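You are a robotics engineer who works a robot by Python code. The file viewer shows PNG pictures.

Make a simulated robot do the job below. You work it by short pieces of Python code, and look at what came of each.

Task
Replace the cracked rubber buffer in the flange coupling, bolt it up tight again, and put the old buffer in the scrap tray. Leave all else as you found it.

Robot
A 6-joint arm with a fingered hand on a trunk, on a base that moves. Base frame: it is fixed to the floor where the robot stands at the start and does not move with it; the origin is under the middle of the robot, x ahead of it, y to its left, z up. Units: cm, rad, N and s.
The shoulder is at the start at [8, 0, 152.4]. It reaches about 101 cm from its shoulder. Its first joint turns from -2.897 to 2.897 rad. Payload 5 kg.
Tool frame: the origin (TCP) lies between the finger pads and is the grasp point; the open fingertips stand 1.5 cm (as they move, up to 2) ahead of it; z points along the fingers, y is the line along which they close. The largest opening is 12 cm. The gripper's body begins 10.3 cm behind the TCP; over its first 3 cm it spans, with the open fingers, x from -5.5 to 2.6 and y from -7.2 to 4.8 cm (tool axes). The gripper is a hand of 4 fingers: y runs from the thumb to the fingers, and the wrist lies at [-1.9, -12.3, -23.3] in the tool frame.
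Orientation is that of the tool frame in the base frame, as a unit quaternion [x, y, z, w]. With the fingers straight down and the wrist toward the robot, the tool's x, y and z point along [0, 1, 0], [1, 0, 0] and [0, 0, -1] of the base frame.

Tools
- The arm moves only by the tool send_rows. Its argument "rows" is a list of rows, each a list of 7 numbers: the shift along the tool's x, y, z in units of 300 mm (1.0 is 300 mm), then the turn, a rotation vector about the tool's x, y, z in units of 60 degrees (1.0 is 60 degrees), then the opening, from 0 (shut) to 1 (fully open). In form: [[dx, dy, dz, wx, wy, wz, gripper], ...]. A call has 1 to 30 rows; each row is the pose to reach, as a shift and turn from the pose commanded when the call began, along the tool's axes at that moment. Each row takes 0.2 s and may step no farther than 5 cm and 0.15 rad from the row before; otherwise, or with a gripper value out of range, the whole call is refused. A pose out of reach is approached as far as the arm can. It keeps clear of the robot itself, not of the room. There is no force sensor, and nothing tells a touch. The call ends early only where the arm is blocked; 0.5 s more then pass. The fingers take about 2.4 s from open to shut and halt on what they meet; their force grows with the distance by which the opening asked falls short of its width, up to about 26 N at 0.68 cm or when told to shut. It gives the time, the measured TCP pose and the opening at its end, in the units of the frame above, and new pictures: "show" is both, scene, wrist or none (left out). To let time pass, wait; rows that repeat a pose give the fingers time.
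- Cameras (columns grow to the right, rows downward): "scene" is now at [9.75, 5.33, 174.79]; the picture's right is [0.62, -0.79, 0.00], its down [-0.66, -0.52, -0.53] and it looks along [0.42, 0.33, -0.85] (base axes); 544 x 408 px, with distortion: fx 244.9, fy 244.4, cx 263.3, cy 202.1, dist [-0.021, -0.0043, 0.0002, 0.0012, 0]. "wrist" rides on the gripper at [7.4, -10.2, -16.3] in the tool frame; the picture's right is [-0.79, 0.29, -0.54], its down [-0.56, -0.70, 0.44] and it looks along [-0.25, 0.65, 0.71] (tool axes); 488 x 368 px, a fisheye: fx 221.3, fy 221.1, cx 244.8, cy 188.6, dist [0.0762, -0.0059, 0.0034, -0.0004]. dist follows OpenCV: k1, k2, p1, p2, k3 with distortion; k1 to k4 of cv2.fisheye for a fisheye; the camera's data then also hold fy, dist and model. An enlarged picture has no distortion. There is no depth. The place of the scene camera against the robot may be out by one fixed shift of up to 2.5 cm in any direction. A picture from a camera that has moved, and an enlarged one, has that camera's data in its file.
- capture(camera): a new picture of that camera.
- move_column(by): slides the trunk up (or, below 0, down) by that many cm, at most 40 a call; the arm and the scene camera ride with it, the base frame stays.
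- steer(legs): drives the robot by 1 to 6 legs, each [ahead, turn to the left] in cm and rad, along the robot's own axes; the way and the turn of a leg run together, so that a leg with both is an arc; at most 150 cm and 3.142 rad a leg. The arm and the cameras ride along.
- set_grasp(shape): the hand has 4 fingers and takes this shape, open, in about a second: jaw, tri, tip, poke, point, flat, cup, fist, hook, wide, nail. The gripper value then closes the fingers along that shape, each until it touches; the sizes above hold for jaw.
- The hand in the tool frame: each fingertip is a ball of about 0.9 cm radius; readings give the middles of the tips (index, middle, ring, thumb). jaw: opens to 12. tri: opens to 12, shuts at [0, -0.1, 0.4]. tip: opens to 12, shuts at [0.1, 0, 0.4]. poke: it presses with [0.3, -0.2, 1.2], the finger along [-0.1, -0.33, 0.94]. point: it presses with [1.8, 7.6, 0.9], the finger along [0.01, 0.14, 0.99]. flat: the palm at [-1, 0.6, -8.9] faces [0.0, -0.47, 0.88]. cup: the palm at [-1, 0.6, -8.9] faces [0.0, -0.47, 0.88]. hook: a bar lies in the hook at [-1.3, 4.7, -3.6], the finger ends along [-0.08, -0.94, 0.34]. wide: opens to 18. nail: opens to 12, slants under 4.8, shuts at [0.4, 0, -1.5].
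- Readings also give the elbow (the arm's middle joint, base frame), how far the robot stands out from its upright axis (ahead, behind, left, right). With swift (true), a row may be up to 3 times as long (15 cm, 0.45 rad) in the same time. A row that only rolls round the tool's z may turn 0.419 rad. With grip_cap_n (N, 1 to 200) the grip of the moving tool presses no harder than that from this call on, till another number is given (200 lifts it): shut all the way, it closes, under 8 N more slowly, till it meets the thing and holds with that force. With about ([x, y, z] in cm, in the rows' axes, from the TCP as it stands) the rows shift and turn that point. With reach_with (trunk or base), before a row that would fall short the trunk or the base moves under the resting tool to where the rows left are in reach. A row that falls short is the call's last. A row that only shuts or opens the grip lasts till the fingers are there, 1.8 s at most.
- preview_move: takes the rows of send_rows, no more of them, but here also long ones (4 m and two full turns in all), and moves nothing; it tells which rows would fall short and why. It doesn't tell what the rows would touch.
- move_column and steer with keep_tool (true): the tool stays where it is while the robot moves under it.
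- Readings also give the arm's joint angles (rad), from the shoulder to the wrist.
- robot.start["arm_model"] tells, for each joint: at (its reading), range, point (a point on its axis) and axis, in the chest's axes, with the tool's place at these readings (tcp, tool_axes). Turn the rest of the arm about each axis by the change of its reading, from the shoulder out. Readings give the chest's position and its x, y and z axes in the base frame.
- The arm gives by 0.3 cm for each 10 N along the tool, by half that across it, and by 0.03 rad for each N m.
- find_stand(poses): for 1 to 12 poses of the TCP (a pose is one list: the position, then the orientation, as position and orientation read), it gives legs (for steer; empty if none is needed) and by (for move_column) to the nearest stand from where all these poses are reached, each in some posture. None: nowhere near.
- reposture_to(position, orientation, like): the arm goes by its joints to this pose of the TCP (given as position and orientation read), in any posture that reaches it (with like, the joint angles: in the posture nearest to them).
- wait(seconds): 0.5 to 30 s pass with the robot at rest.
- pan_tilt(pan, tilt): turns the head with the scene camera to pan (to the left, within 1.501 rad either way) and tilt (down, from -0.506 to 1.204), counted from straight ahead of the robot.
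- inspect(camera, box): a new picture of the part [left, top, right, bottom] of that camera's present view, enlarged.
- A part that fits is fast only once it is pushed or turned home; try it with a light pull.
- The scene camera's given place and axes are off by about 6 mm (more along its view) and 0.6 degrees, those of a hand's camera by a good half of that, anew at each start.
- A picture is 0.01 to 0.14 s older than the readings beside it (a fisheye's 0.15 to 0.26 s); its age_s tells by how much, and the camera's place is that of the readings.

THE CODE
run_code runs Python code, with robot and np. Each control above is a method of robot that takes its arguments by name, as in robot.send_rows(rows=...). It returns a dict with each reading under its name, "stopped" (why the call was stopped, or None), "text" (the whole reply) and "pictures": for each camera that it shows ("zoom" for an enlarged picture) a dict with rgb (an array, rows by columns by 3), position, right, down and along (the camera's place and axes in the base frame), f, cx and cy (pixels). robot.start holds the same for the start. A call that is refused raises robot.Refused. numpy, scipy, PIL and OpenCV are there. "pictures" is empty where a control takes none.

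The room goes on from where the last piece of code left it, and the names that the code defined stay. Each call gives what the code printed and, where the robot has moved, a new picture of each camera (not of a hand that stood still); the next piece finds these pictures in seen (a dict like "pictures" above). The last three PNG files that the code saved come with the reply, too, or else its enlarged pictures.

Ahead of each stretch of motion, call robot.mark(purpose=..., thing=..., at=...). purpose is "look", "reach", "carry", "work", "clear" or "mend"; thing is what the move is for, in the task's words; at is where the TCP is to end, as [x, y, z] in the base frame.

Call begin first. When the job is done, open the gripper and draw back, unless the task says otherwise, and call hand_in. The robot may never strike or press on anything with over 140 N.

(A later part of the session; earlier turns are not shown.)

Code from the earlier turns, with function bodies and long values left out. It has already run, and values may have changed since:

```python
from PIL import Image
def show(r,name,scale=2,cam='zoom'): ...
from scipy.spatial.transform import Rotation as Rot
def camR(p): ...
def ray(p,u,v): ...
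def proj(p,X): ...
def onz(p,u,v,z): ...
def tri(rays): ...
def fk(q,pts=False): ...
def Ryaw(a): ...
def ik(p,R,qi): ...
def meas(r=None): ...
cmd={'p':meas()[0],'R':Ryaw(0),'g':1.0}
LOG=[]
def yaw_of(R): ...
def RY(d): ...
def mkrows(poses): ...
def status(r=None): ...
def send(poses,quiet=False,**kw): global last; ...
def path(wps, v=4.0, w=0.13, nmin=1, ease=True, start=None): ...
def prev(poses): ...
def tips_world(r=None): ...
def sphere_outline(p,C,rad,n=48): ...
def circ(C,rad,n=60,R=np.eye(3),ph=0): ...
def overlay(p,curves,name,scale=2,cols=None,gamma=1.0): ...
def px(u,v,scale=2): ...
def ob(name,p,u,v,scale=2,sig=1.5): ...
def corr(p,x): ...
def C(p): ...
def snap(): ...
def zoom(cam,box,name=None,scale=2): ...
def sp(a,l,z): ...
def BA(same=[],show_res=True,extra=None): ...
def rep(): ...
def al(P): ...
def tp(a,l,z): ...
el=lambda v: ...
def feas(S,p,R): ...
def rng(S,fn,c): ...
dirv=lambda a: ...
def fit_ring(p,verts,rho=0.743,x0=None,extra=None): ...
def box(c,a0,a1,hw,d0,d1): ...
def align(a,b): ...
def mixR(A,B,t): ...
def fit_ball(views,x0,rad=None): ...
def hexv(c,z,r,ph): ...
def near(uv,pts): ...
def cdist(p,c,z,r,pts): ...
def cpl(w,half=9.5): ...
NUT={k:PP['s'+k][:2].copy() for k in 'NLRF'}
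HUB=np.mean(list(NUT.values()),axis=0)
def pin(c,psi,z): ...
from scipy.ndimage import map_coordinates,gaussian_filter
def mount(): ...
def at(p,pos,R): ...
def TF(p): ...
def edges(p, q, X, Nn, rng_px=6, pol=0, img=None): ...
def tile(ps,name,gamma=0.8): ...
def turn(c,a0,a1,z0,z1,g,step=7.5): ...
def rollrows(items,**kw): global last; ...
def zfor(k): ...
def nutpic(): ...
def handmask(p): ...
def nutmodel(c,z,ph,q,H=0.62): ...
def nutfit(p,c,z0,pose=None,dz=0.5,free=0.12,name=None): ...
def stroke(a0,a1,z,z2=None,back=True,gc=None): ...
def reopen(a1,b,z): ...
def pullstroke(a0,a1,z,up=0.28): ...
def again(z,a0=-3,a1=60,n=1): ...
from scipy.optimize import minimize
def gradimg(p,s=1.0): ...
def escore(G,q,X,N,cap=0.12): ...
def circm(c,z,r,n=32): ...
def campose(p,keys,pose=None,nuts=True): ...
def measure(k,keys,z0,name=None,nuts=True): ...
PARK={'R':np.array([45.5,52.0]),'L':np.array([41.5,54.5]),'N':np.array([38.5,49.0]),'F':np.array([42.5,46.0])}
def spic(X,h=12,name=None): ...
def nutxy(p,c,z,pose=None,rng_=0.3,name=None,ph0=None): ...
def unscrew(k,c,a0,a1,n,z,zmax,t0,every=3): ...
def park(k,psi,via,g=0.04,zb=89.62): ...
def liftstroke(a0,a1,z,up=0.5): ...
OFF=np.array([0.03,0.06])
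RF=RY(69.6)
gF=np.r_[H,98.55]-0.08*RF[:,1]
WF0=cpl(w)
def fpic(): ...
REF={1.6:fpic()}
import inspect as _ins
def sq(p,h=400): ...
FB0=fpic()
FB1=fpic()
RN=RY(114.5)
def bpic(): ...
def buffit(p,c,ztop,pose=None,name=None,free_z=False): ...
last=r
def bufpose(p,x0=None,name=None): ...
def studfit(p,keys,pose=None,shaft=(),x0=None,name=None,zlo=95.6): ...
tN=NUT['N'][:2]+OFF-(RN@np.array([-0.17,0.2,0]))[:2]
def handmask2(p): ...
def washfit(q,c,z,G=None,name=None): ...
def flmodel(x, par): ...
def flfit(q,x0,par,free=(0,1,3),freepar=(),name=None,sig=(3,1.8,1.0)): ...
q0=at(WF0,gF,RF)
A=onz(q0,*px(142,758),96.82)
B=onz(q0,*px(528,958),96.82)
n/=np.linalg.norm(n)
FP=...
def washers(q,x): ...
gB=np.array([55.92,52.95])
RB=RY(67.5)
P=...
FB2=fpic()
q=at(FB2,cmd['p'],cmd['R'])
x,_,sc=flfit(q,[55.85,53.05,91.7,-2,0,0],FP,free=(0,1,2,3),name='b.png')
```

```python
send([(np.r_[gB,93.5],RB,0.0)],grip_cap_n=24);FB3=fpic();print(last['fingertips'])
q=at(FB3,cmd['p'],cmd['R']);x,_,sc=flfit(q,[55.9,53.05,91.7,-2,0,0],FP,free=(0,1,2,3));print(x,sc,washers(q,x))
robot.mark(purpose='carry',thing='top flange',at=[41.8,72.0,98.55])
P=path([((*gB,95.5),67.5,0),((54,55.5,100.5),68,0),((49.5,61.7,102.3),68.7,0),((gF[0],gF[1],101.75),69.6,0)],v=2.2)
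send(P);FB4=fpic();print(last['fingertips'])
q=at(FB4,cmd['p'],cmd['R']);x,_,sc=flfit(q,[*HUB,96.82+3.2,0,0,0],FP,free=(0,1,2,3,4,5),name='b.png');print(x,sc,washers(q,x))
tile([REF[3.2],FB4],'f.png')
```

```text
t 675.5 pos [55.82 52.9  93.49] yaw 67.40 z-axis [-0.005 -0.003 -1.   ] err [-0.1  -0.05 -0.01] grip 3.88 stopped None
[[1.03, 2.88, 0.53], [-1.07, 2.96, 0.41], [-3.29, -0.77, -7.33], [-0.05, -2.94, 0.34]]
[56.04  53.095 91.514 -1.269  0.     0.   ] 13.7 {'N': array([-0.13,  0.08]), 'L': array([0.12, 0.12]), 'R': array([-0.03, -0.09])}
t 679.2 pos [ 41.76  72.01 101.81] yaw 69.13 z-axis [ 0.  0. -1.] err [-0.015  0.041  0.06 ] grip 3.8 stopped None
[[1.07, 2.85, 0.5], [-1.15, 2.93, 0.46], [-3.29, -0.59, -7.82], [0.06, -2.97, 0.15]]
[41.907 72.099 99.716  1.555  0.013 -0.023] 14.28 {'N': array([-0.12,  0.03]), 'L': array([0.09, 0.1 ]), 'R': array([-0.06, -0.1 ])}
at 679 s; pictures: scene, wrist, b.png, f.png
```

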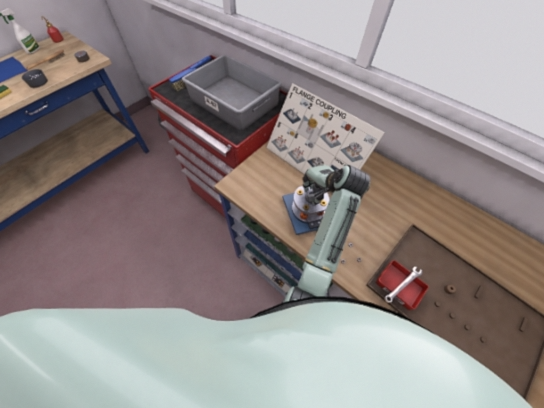

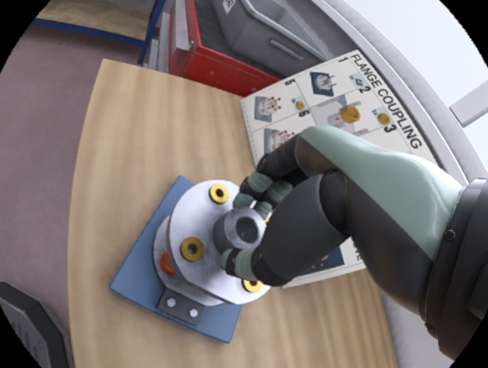

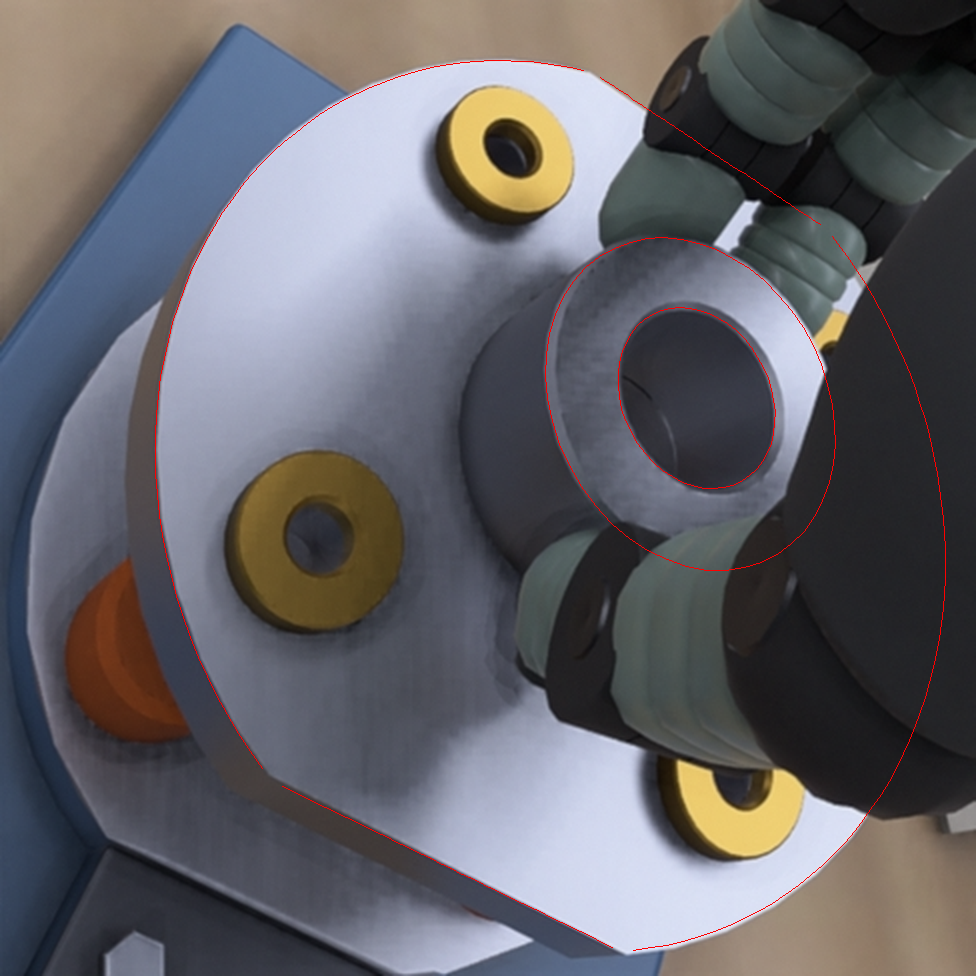

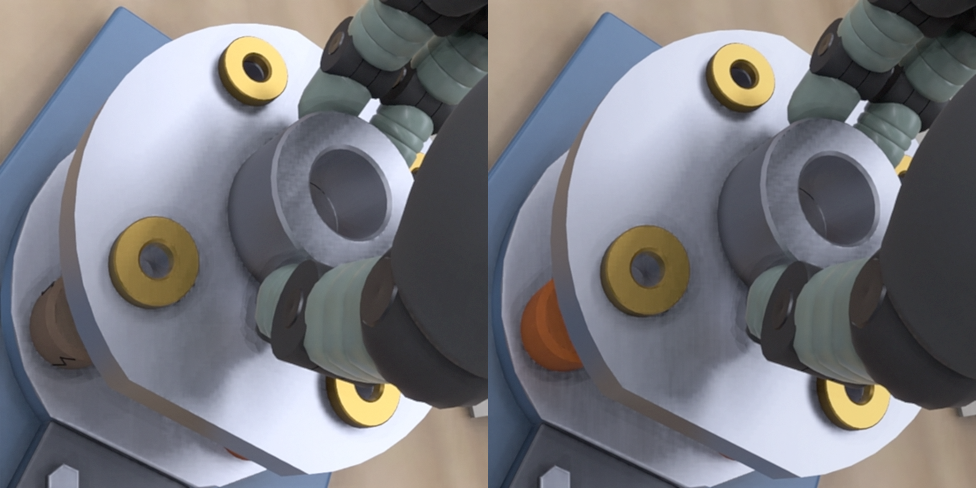

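```python
gF2=gF[:2]+[-0.15,-0.05];RF2=RY(68.6)
send([(np.r_[gF2,z],RF2,0.0) for z in(101.55,101.3,101.05,100.8,100.55,100.3)])
FB5=fpic();print(last['fingertips'])
q=at(FB5,cmd['p'],cmd['R']);x,_,sc=flfit(q,[*HUB,96.82+1.6,0,0,0],FP,free=(0,1,2,3,4,5));print(x,sc,washers(q,x))
tile([REF[1.6],FB5],'f.png')
a=spic([41.8,72,97],14,'a.png')
```

```text
t 680.6 pos [ 41.53  72.1  100.4 ] yaw 68.32 z-axis [-0.004  0.003 -1.   ] err [-0.095  0.181  0.1  ] grip 3.8 stopped None
[[1.07, 2.85, 0.5], [-1.15, 2.93, 0.46], [-3.29, -0.59, -7.82], [0.06, -2.97, 0.15]]
[41.728 72.03  98.291  0.45   0.005 -0.018] 14.37 {'N': array([-0.07, -0.  ]), 'L': array([0.08, 0.07]), 'R': array([ 0.01, -0.09])}
at 681 s; pictures: scene, wrist, f.png, a.png
```

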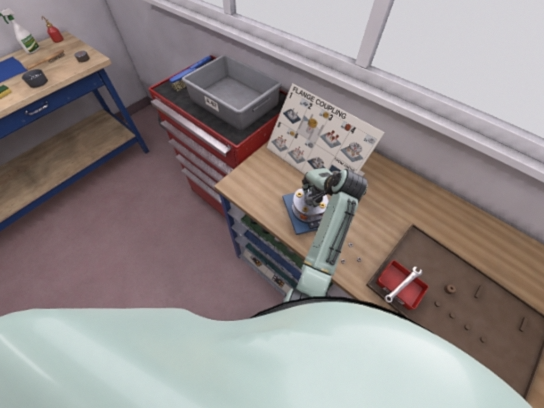

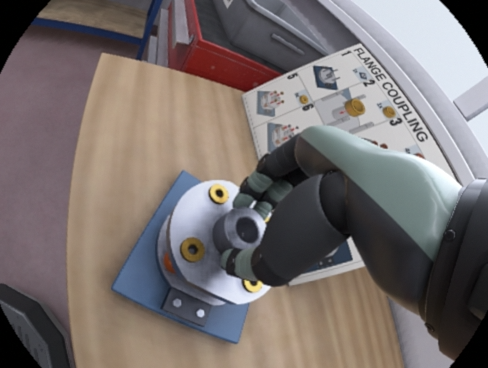

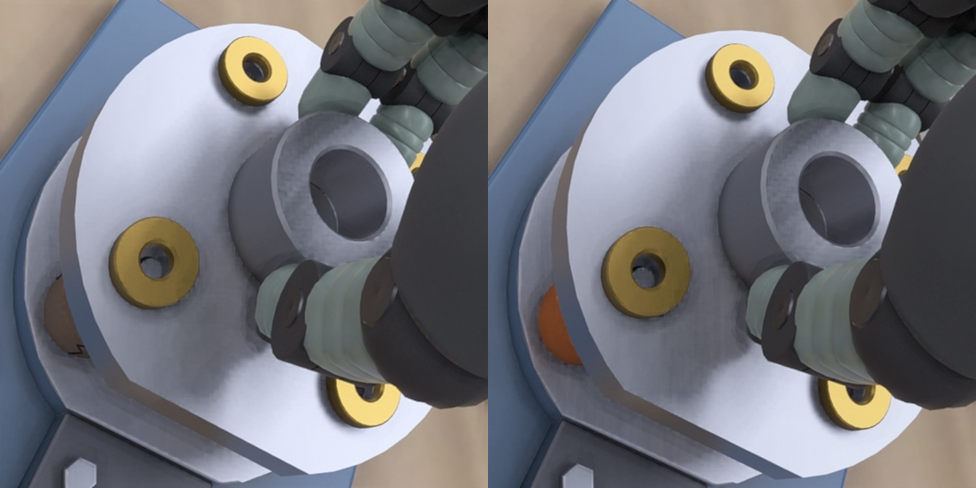

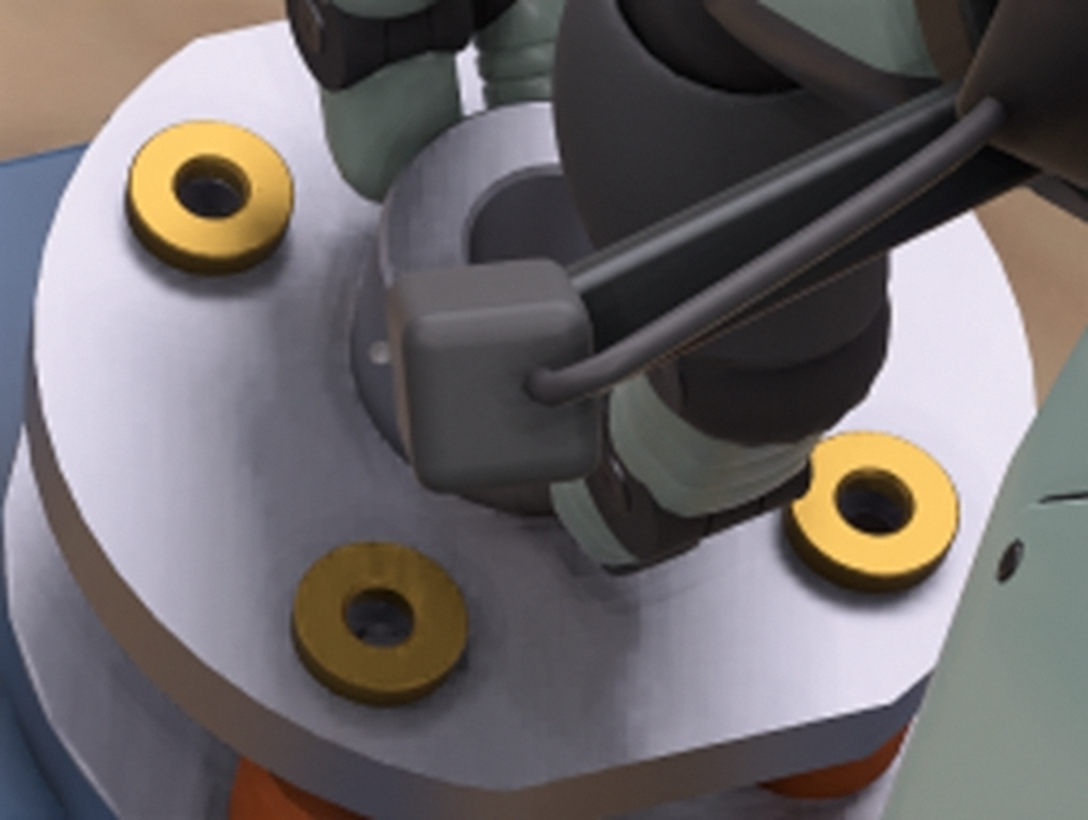

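```python
robot.mark(purpose='work',thing='top flange',at=[float(gF2[0]),float(gF2[1]),98.6])
g3=gF2+[0.04,0.0]
send([(np.r_[g3,z],RF2,0.0) for z in(100.1,99.9,99.7,99.5,99.25,99.0,98.7,98.45)])
FB6=fpic();print(last['fingertips'])
q=at(FB6,*meas());x,_,sc=flfit(q,[*HUB,96.82,0,0,0],FP,free=(0,1,2,3,4,5));print(x,sc,washers(q,x))
tile([WF0,FB6],'f.png')
a=spic([41.8,72,97],14,'a.png')
```

```text
t 682.5 pos [41.75 71.89 98.71] yaw 68.32 z-axis [-0.002  0.002 -1.   ] err [ 0.085 -0.029  0.26 ] grip 3.8 stopped None
[[1.07, 2.85, 0.5], [-1.15, 2.93, 0.46], [-3.29, -0.59, -7.82], [0.06, -2.97, 0.15]]
[41.839 71.974 96.713  0.697 -0.003 -0.012] 14.43 {'N': array([0.05, 0.07]), 'L': array([0.14, 0.07]), 'R': array([ 0.  , -0.06])}
at 683 s; pictures: scene, wrist, f.png, a.png
```

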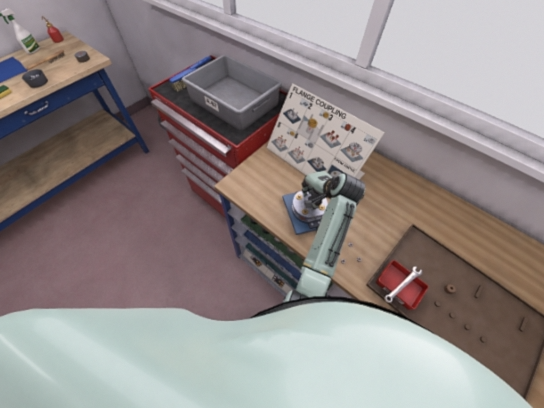

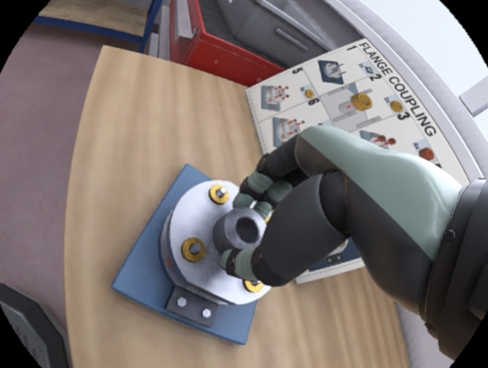

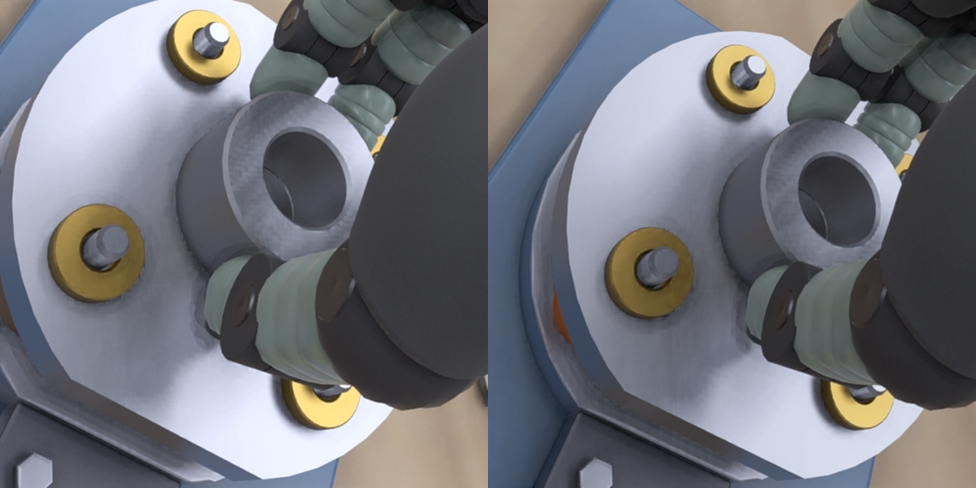

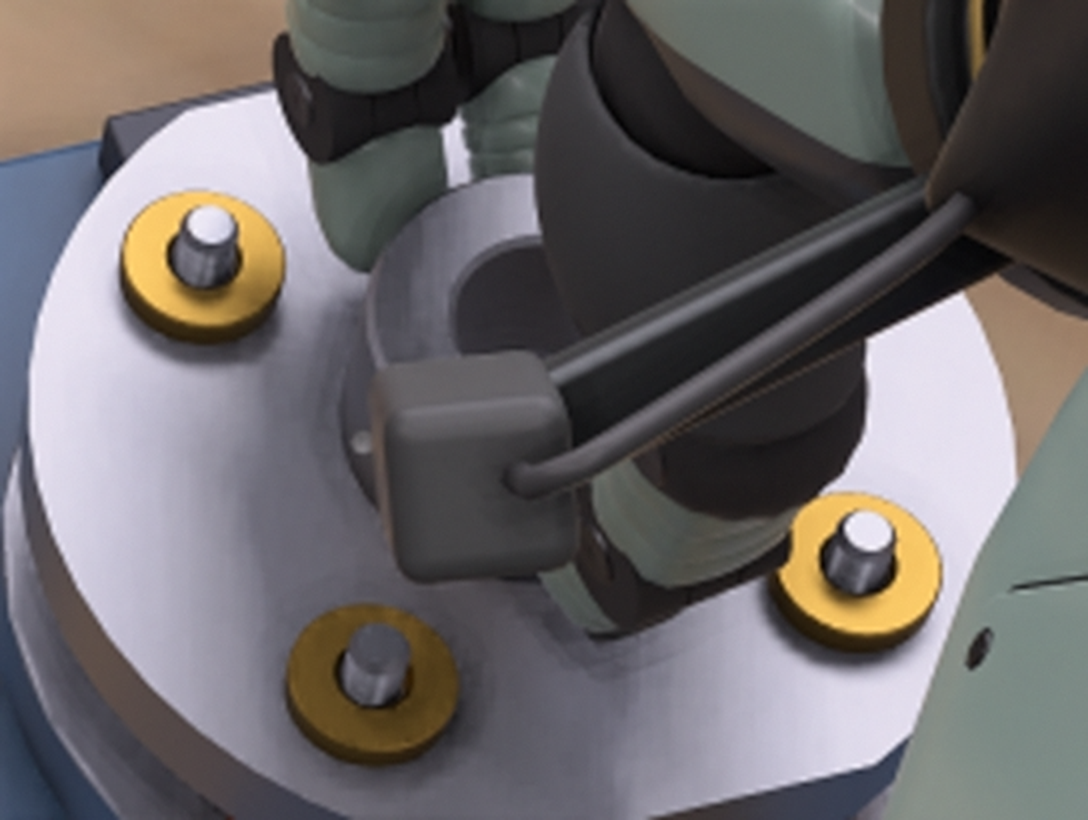

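```python
robot.mark(purpose='clear',thing='top flange',at=[41.7,71.9,102])
send([(np.r_[g3,98.7],RF2,0.52)],quiet=True);FB7=fpic()
P=path([((*g3,101.3),68.6,0.52),((42.3,68,102.8),65,0.55),((44.6,56,99),54,0.75),(pin(PARK['R'],50,95.0),50,0.9)],v=3.4)
robot.mark(purpose='reach',thing='nut',at=[float(v) for v in pin(PARK['R'],50,89.65)])
send(P,quiet=True)
r=robot.set_grasp(shape='nail');last=r;cmd['g']=1.0;status()
send(path([(pin(PARK['R'],50,91.0),50,0.19)],v=1.0)+[(pin(PARK['R'],50,91.0),RY(50),0.19)])
p=nutpic();print(nutxy(p,PARK['R'],91.08,name='b.png'),last['fingertips'])
a=spic([41.8,72,97],14,'a.png')
```

```text
t 686.6 pos [45.57 51.83 95.12] yaw 49.87 z-axis [-0.002 -0.006 -1.   ] err [-0.23   0.017  0.12 ] grip 11.05 stopped None
t 688.6 pos [45.78 51.87 91.09] yaw 49.87 z-axis [-0.002 -0.006 -1.   ] err [-0.02   0.057  0.09 ] grip 3.1 stopped None
(array([45.106, 51.7  ]), 15.2, 3.4) [[0.34, 2.12, -1.54], [-1.11, -0.35, -5.63], [-3.33, -0.87, -6.59], [0.29, -2.37, -1.64]]
at 689 s; pictures: scene, wrist, b.png, a.png
```

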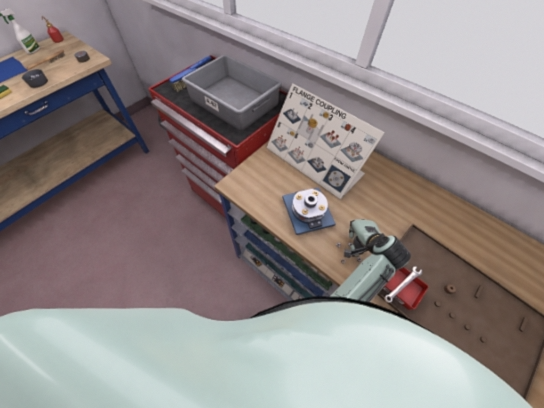

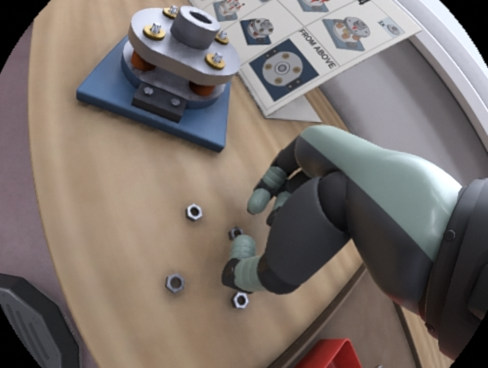

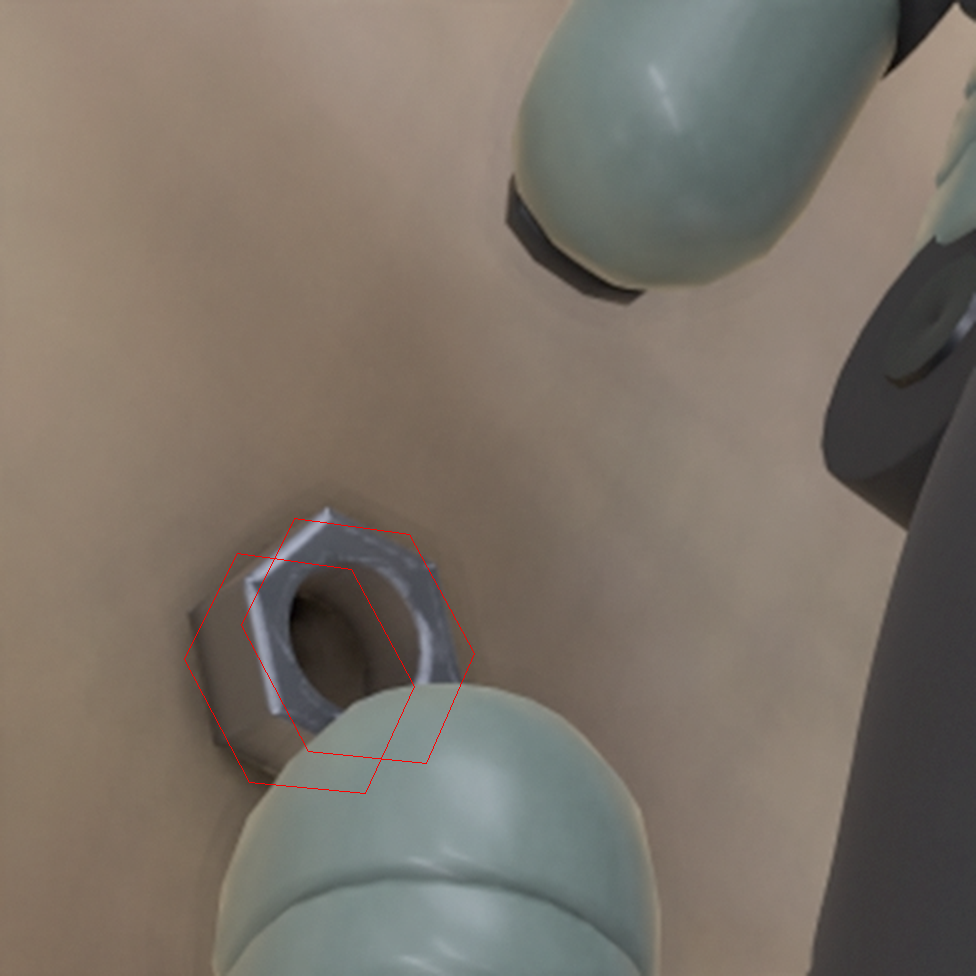

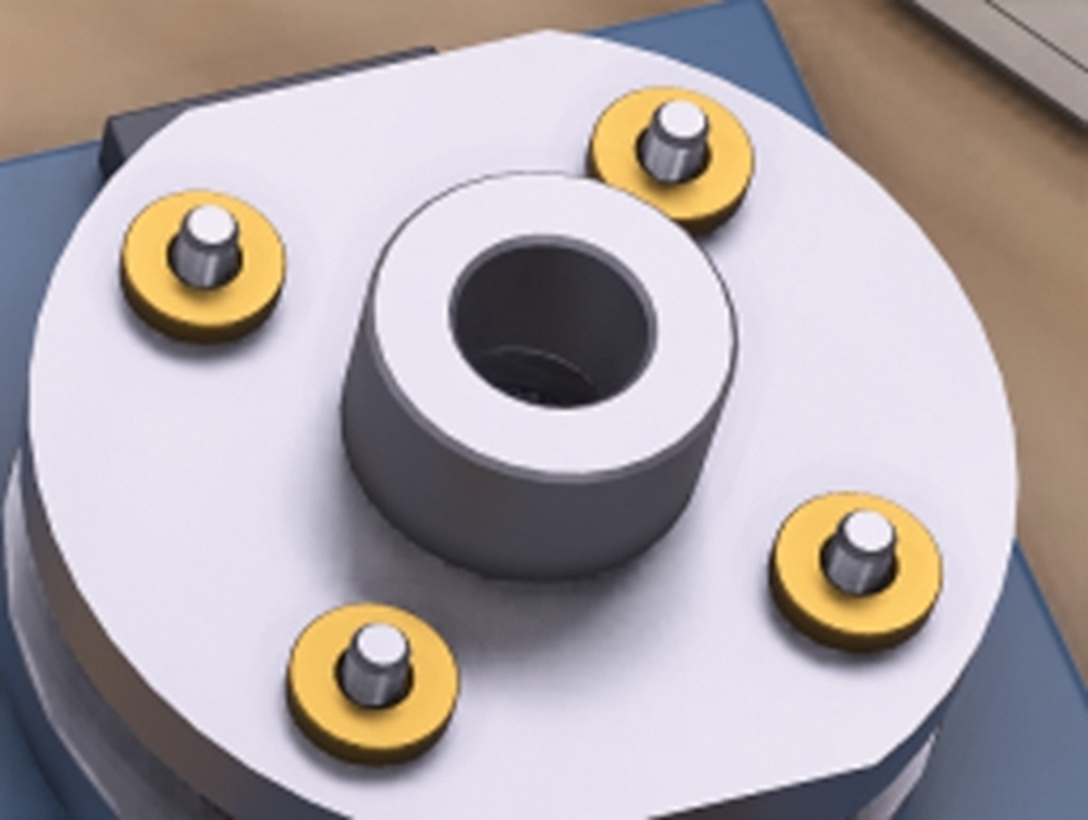

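```python
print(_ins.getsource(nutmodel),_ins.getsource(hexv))
def wz(X,h=16,pose=None):
    w=snap();pos,R=pose or (cmd['p'],cmd['R']);u,v=proj(at(w,pos,R),np.array(X,float))[0]
    return zoom('wrist',[u-h,v-h,u+h,v+h])
NP={}
ims=[]
for k,c0 in(('R',np.array([45.1,51.7])),('L',PARK['L']),('N',PARK['N']),('F',PARK['F'])):
    p=wz([*c0,91.0],h=18);res=nutxy(p,np.array(c0),91.08,rng_=0.2 if k=='R' else 0.72,name='t.png');print(k,res);NP[k]=res
    ims.append(np.array(Image.open('t.png').resize((488,488))))
tile(ims,'b.png',gamma=1)
```

```text
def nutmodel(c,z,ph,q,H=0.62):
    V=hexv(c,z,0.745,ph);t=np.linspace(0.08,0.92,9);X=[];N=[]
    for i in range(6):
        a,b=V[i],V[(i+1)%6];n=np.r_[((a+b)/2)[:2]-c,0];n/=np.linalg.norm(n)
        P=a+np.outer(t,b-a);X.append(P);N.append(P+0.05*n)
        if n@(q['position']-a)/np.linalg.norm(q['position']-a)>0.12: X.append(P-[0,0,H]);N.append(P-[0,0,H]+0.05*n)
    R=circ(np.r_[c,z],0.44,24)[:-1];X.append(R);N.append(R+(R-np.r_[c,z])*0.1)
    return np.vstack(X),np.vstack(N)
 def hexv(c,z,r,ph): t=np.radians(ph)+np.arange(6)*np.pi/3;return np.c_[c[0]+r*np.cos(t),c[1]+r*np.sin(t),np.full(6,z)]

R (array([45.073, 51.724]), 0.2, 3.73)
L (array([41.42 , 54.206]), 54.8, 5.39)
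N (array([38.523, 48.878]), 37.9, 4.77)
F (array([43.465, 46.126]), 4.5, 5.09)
at 689 s; pictures: t.png, b.png
```

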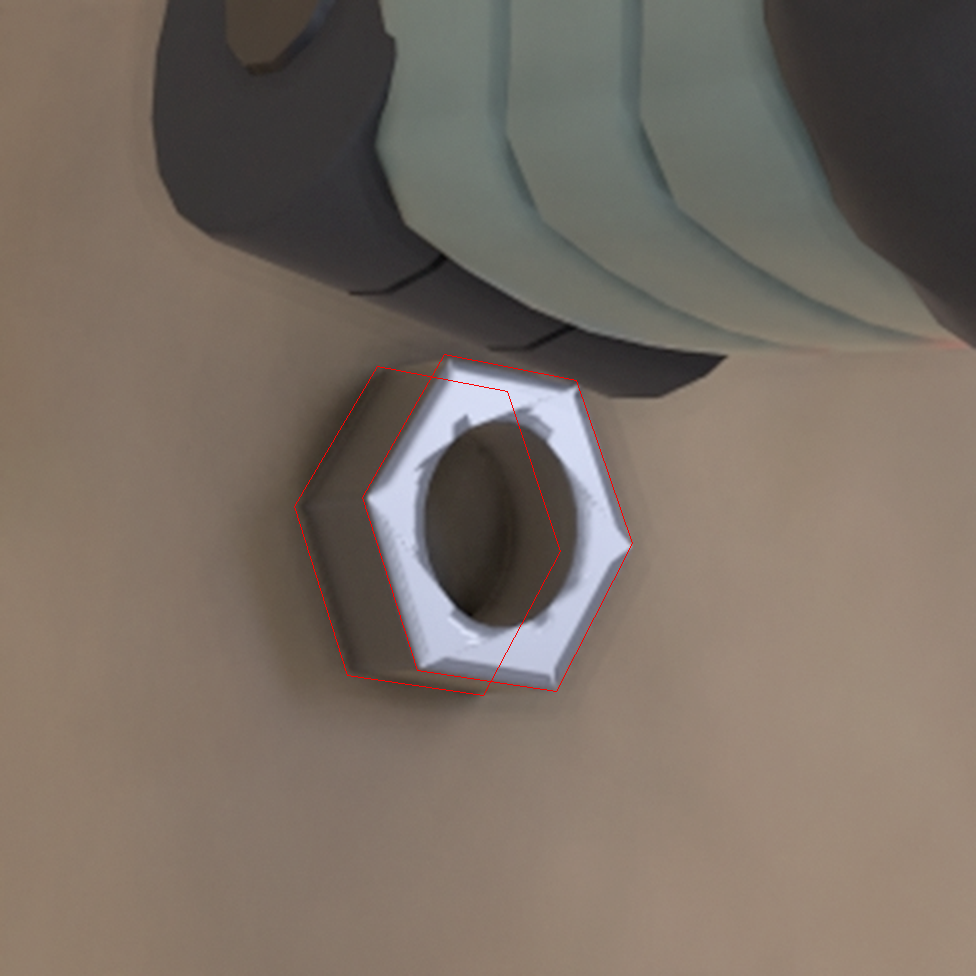

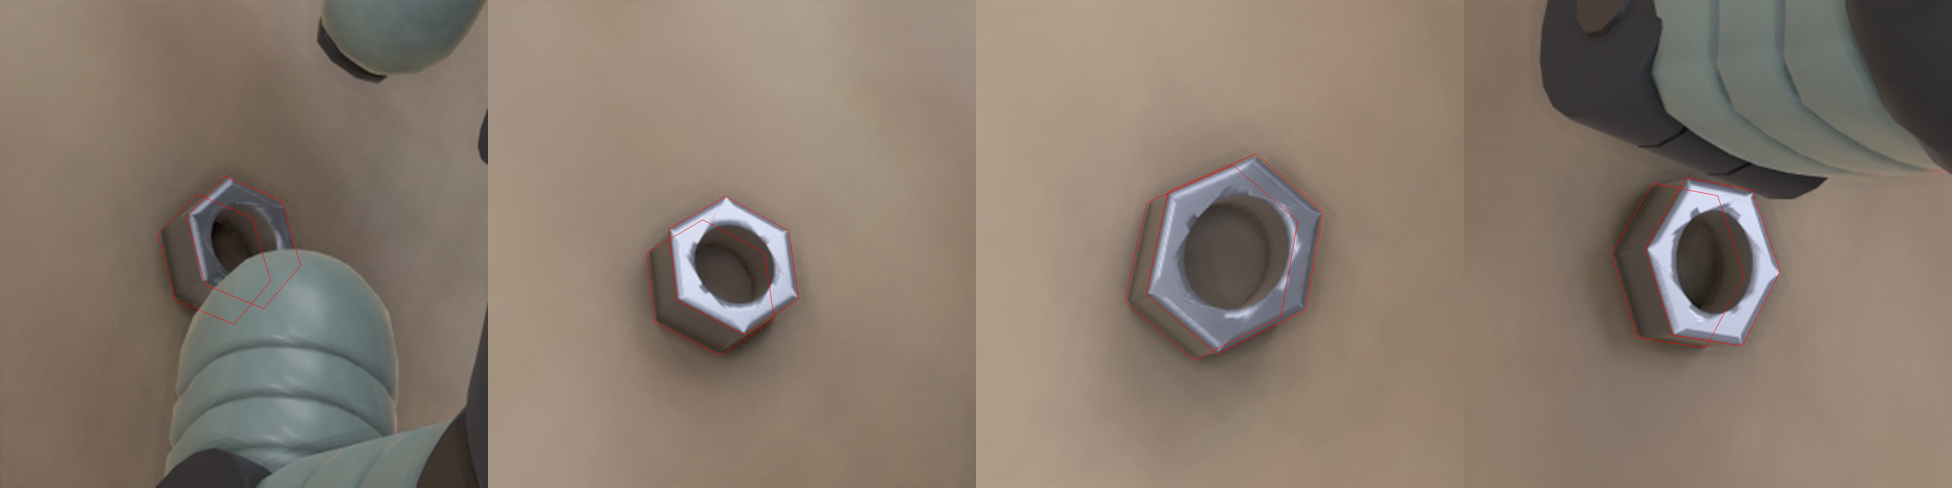

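```python
c=NP['R'][0]+[0.05,0.05];psi=60
send([(pin(c,56,90.7),RY(56),0.19),(pin(c,psi,90.2),RY(psi),0.19),(pin(c,psi,89.8),RY(psi),0.19),(pin(c,psi,89.55),RY(psi),0.19)]);p0=nutpic()
print(nutxy(p0,c,91.08,rng_=0.18,ph0=60))
send([(pin(c,psi,89.55),RY(psi),0.0)],grip_cap_n=5);p1=nutpic();print(last['fingertips'])
tile([p0,p1],'f.png')
```

```text
t 690.0 pos [45.29 51.67 89.63] yaw 59.87 z-axis [-0.002 -0.001 -1.   ] err [-0.161  0.028  0.08 ] grip 2.29 stopped None
(array([45.008, 51.615]), 58.5, 4.31)
t 691.5 pos [45.27 51.68 89.66] yaw 59.87 z-axis [-0.002 -0.001 -1.   ] err [-0.181  0.038  0.11 ] grip 0.41 stopped None
[[0.43, 1.01, -1.4], [-1.09, -0.41, -6.01], [-3.24, -0.78, -7.06], [0.26, -1.54, -1.65]]
at 692 s; pictures: scene, wrist, f.png
```

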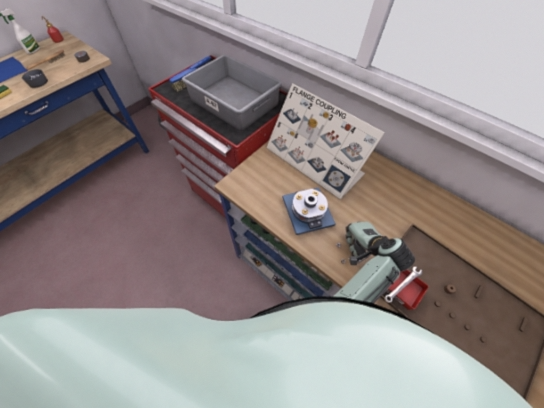

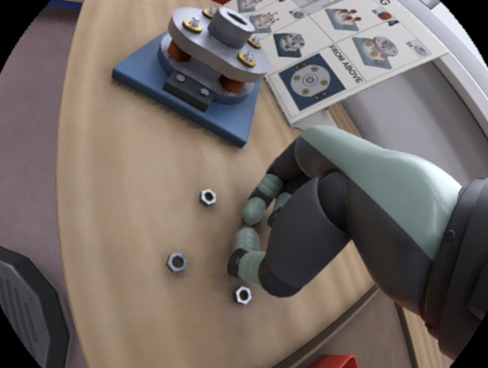

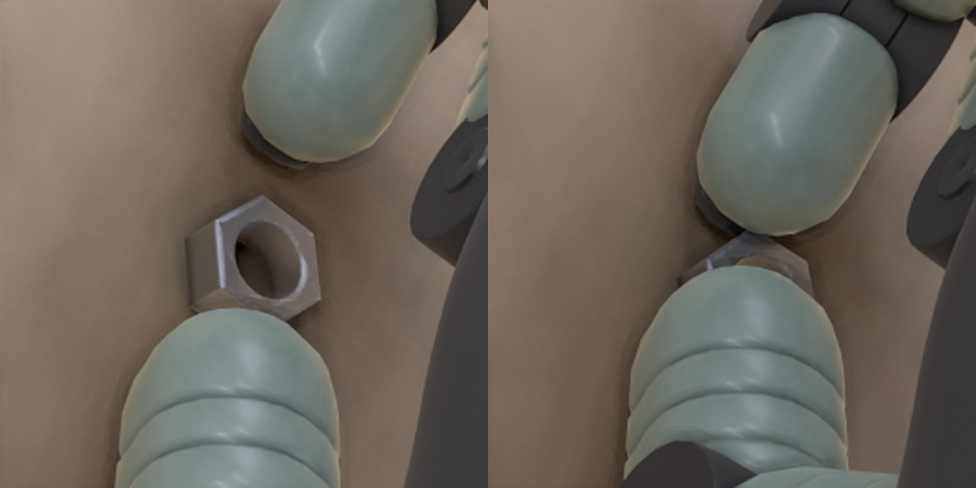

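```python
cR=NUT['R'][:2]+OFF
robot.mark(purpose='carry',thing='nut',at=[float(v) for v in pin(cR,60,97.0)])
P=[(pin(c,psi,z),RY(psi),0.0) for z in(90.2,91.0,91.8)]
P+=path([(pin(c+[-0.1,2],60,95),60,0),(pin(cR+[0.3,-4],60,99.0),60,0),(pin(cR,60,98.0),60,0)],v=2.6,start=P[-1])
send(P,grip_cap_n=5);p2=nutpic();print(last['fingertips'])
a=spic([*cR,98.5],6)
tile([p1,p2,sq(a,488)],'f.png')
wb=zoom('wrist',[215,200,270,255]);qw=at(wb,cmd['p'],cmd['R'])
overlay(qw,[circ([*NUT['R'],97.96],0.275),circ([*NUT['R'],97.21],1.1),hexv(NUT['R'],99.45,0.745,30)[[0,1,2,3,4,5,0]]],'a.png')
```

```text
t 694.9 pos [44.03 67.57 98.2 ] yaw 59.87 z-axis [-0.002 -0.001 -1.   ] err [-0.055 -0.073  0.2  ] grip 0.35 stopped None
[[0.44, 1.0, -1.31], [-1.11, -0.31, -6.76], [-3.29, -0.57, -7.5], [0.26, -1.54, -1.65]]
at 695 s; pictures: scene, wrist, f.png, a.png
```

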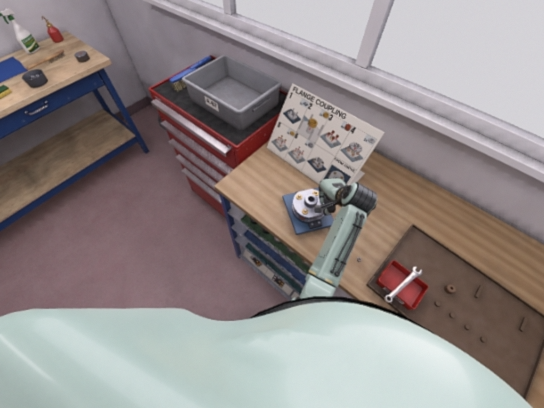

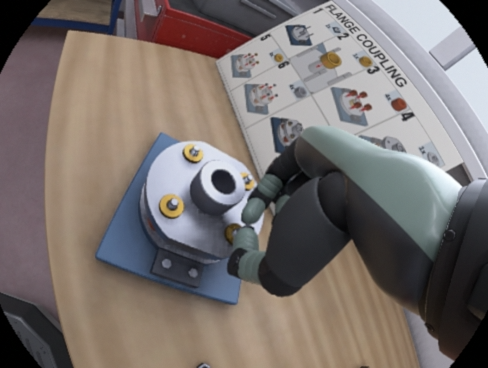

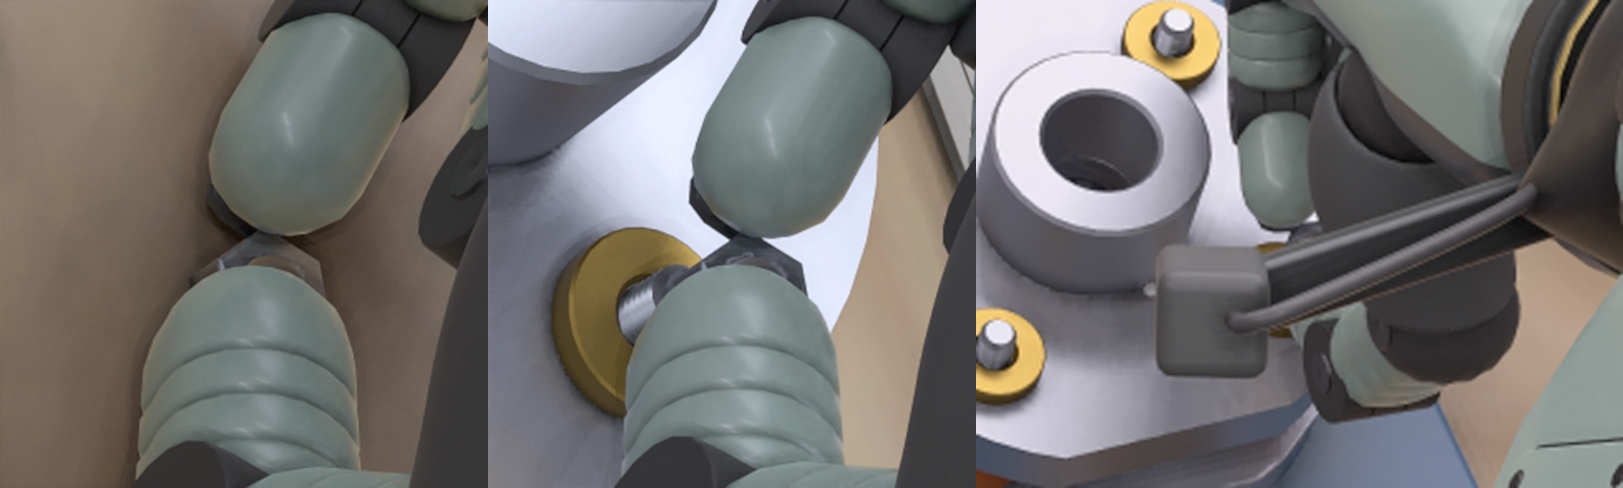

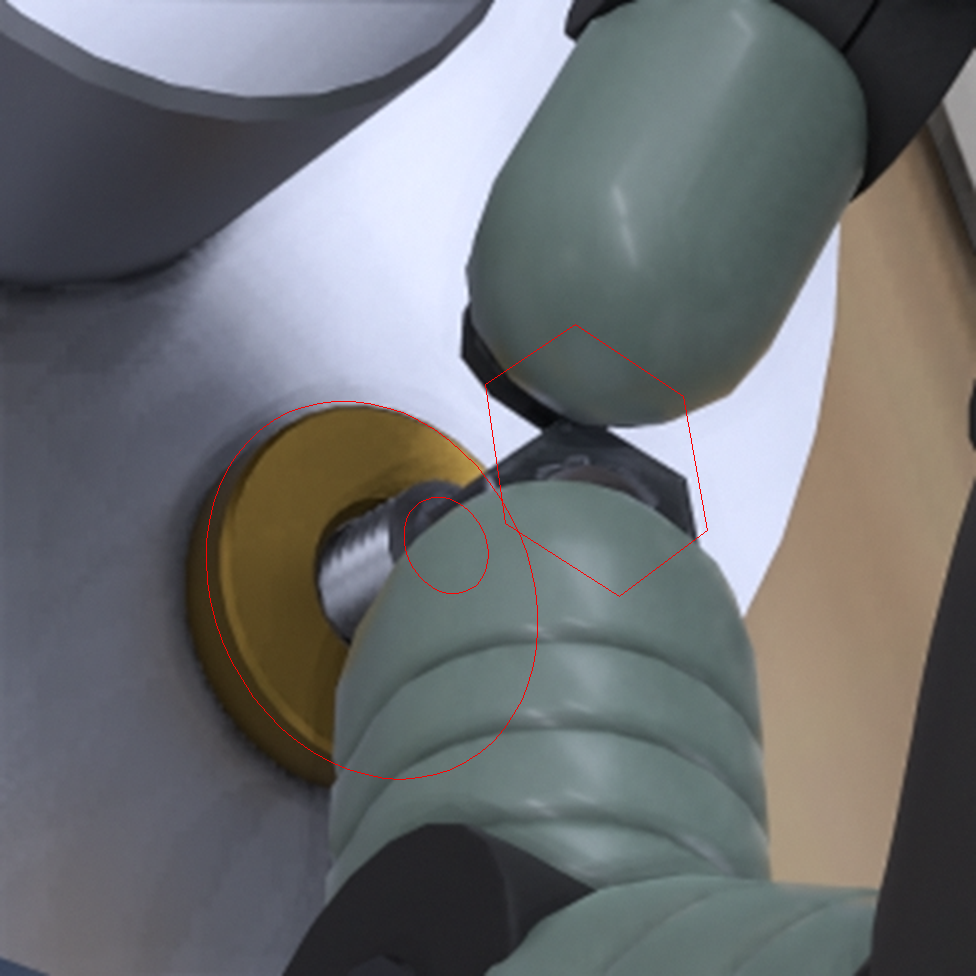

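```python
nl=[L for L in LOG if L.get('shape')=='nail' and L['grip_width']<1.0 and 150<L['time_s']<640]
for L in nl[-14:]: print(L['time_s'],L['position'],L['grip_width'],L['fingertips'][0],L['fingertips'][3])
def up(p,name,box=(150,170,350,330),s=5,gamma=0.6):
    a=(255*(p['rgb']/255.)**gamma).astype(np.uint8);im=Image.fromarray(a).crop(box);im.resize((im.width*s,im.height*s),Image.BICUBIC).save(name)
up(p2,'a.png');up(p1,'b.png');up(p0,'c.png')
wf=zoom('wrist',[145,135,265,255]);d=studfit(wf,'NL',shaft=[('N',97.3,97.8),('L',97.3,97.8)],x0=[0,0,0.1]);print(d)
```

```text
272.6 [45.76, 51.65, 90.62] 0.87 [0.56, 1.18, -1.53] [0.31, -1.52, -1.84]
273.5 [45.74, 51.65, 89.86] 0.87 [0.56, 1.18, -1.53] [0.31, -1.52, -1.84]
286.1 [40.27, 76.24, 96.82] 0.72 [0.63, 0.73, -1.77] [0.35, -1.19, -1.92]
392.8 [40.31, 76.25, 97.07] 0.47 [0.6, 0.95, -1.46] [0.32, -1.3, -1.74]
394.1 [39.91, 75.74, 100.39] 0.39 [0.49, 0.97, -1.41] [0.28, -1.49, -1.67]
396.8 [41.94, 54.35, 90.5] 0.4 [0.49, 0.97, -1.41] [0.28, -1.49, -1.67]
404.4 [37.77, 70.46, 96.44] 0.81 [0.51, 1.32, -1.46] [0.33, -1.35, -1.72]
497.3 [37.57, 70.52, 97.02] 0.67 [0.54, 1.13, -1.5] [0.29, -1.53, -1.63]
500.0 [38.83, 48.96, 90.46] 0.65 [0.52, 1.05, -1.34] [0.34, -1.63, -1.75]
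510.7 [46.2, 74.31, 96.7] 0.53 [0.49, 1.05, -1.37] [0.32, -1.48, -1.69]
607.3 [46.27, 74.38, 97.07] 0.82 [0.48, 1.19, -1.47] [0.31, -1.58, -1.69]
612.8 [46.29, 74.29, 97.07] 0.69 [0.47, 1.13, -1.43] [0.34, -1.46, -1.65]
613.9 [46.44, 74.06, 99.02] 0.51 [0.6, 0.99, -1.57] [0.34, -1.46, -1.65]
617.2 [44.04, 45.98, 90.6] 0.51 [0.52, 1.04, -1.38] [0.3, -1.52, -1.64]
[-0.178 -0.058  0.14 ]
at 695 s; pictures: a.png, b.png, c.png
```

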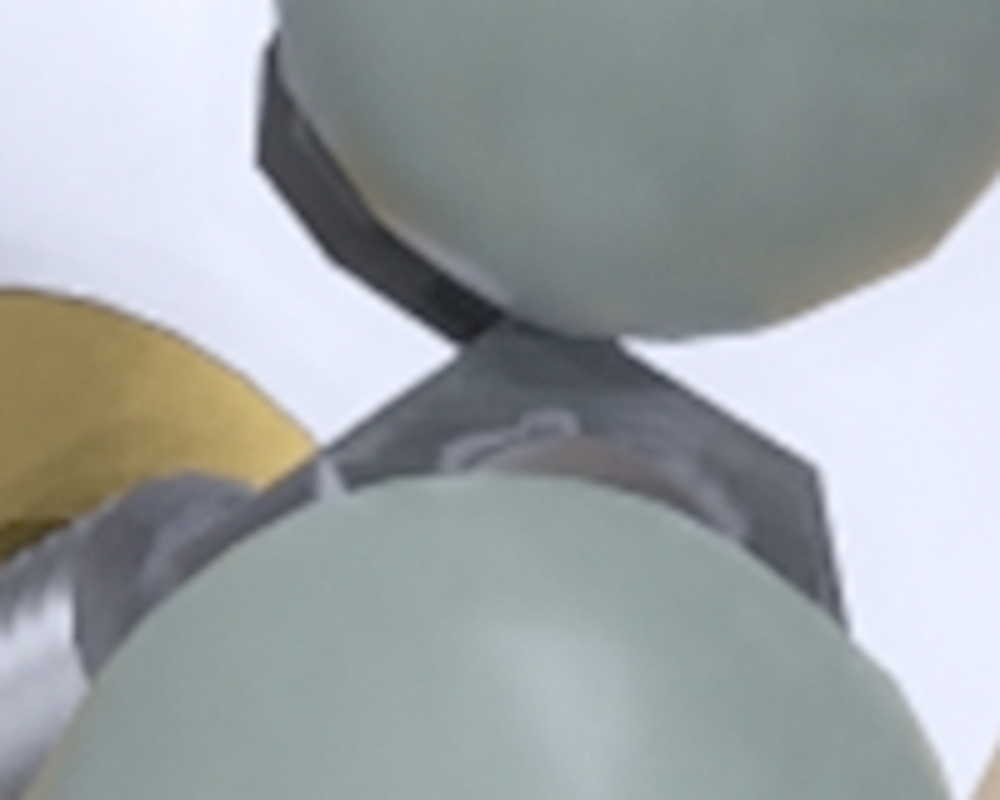

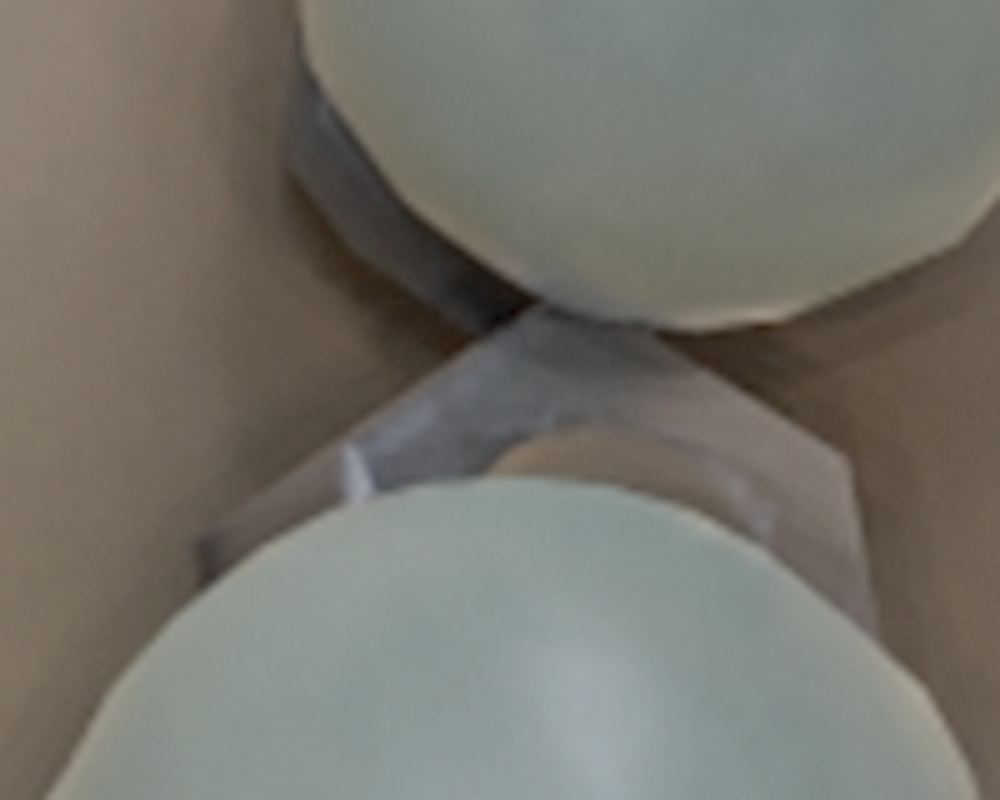

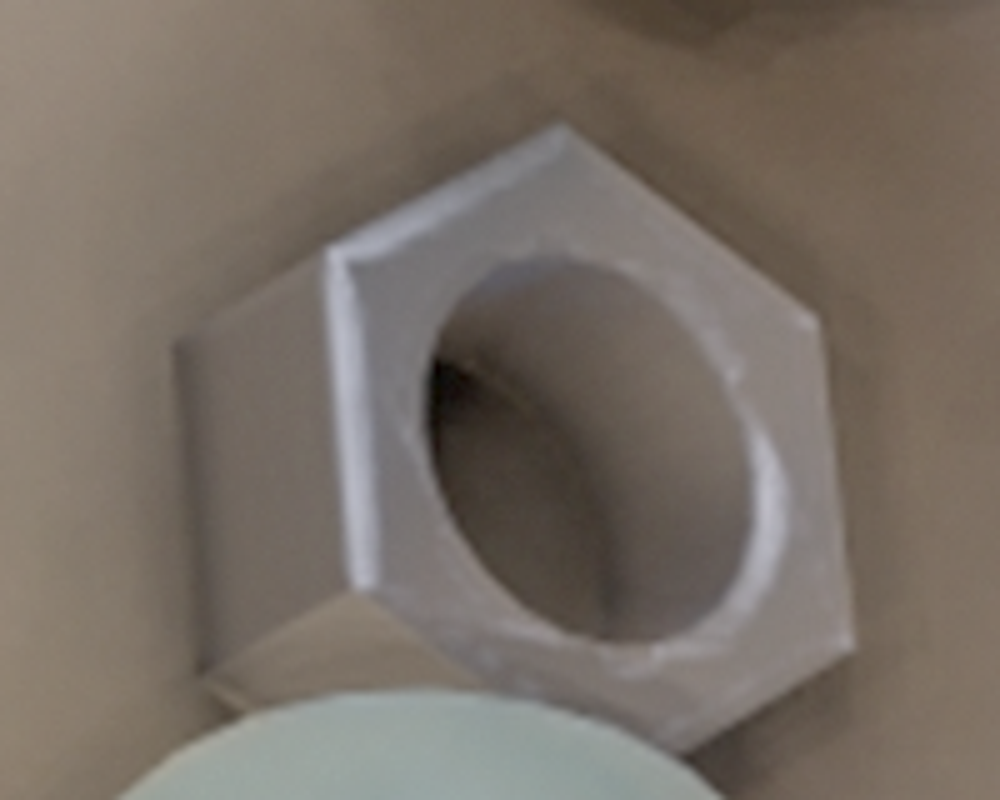

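```python
def nutc(p,Lv,Rv,z=-1.44):
    q=TF(p);A=onz(q,150+(Lv[0]+.5)/5-.5,170+(Lv[1]+.5)/5-.5,z);B=onz(q,150+(Rv[0]+.5)/5-.5,170+(Rv[1]+.5)/5-.5,z)
    d=(B-A)[:2];L=np.linalg.norm(d);n=np.array([-d[1],d[0]])/L
    if n[1]>0:n=-n
    cc=(A+B)[:2]/2+n*L/np.sqrt(3)/2
    print('A',A,'B',B,'len %.2f'%L,'centre',cc,'ang %.1f'%np.degrees(np.arctan2(n[1],n[0])));return cc
nutc(p0,(330,248),(818,320));nutc(p1,(345,445),(850,460));nh=nutc(p2,(322,460),(818,468))
print('true TCP',cmd['p']+d,'nut centre world',(cmd['p']+d+cmd['R']@np.r_[nh,0])[:2],'stud',NUT['R'])
print('washer', washfit(at(wb,cmd['p']+d,cmd['R']),NUT['R'],97.21))
```

```text
A [ 1.047 -0.123 -1.44 ] B [-0.082  0.421 -1.44 ] len 1.25 centre [ 0.326 -0.177] ang -115.7
A [ 0.866 -0.511 -1.44 ] B [-0.256  0.161 -1.44 ] len 1.31 centre [ 0.111 -0.499] ang -120.9
A [ 0.903 -0.573 -1.44 ] B [-0.188  0.097 -1.44 ] len 1.28 centre [ 0.164 -0.553] ang -121.5
true TCP [43.908 67.585 98.14 ] nut centre world [43.489 67.188] stud [43.727 67.715]
washer [43.703 67.705]
at 695 s; pictures: none, as the robot has not moved
```

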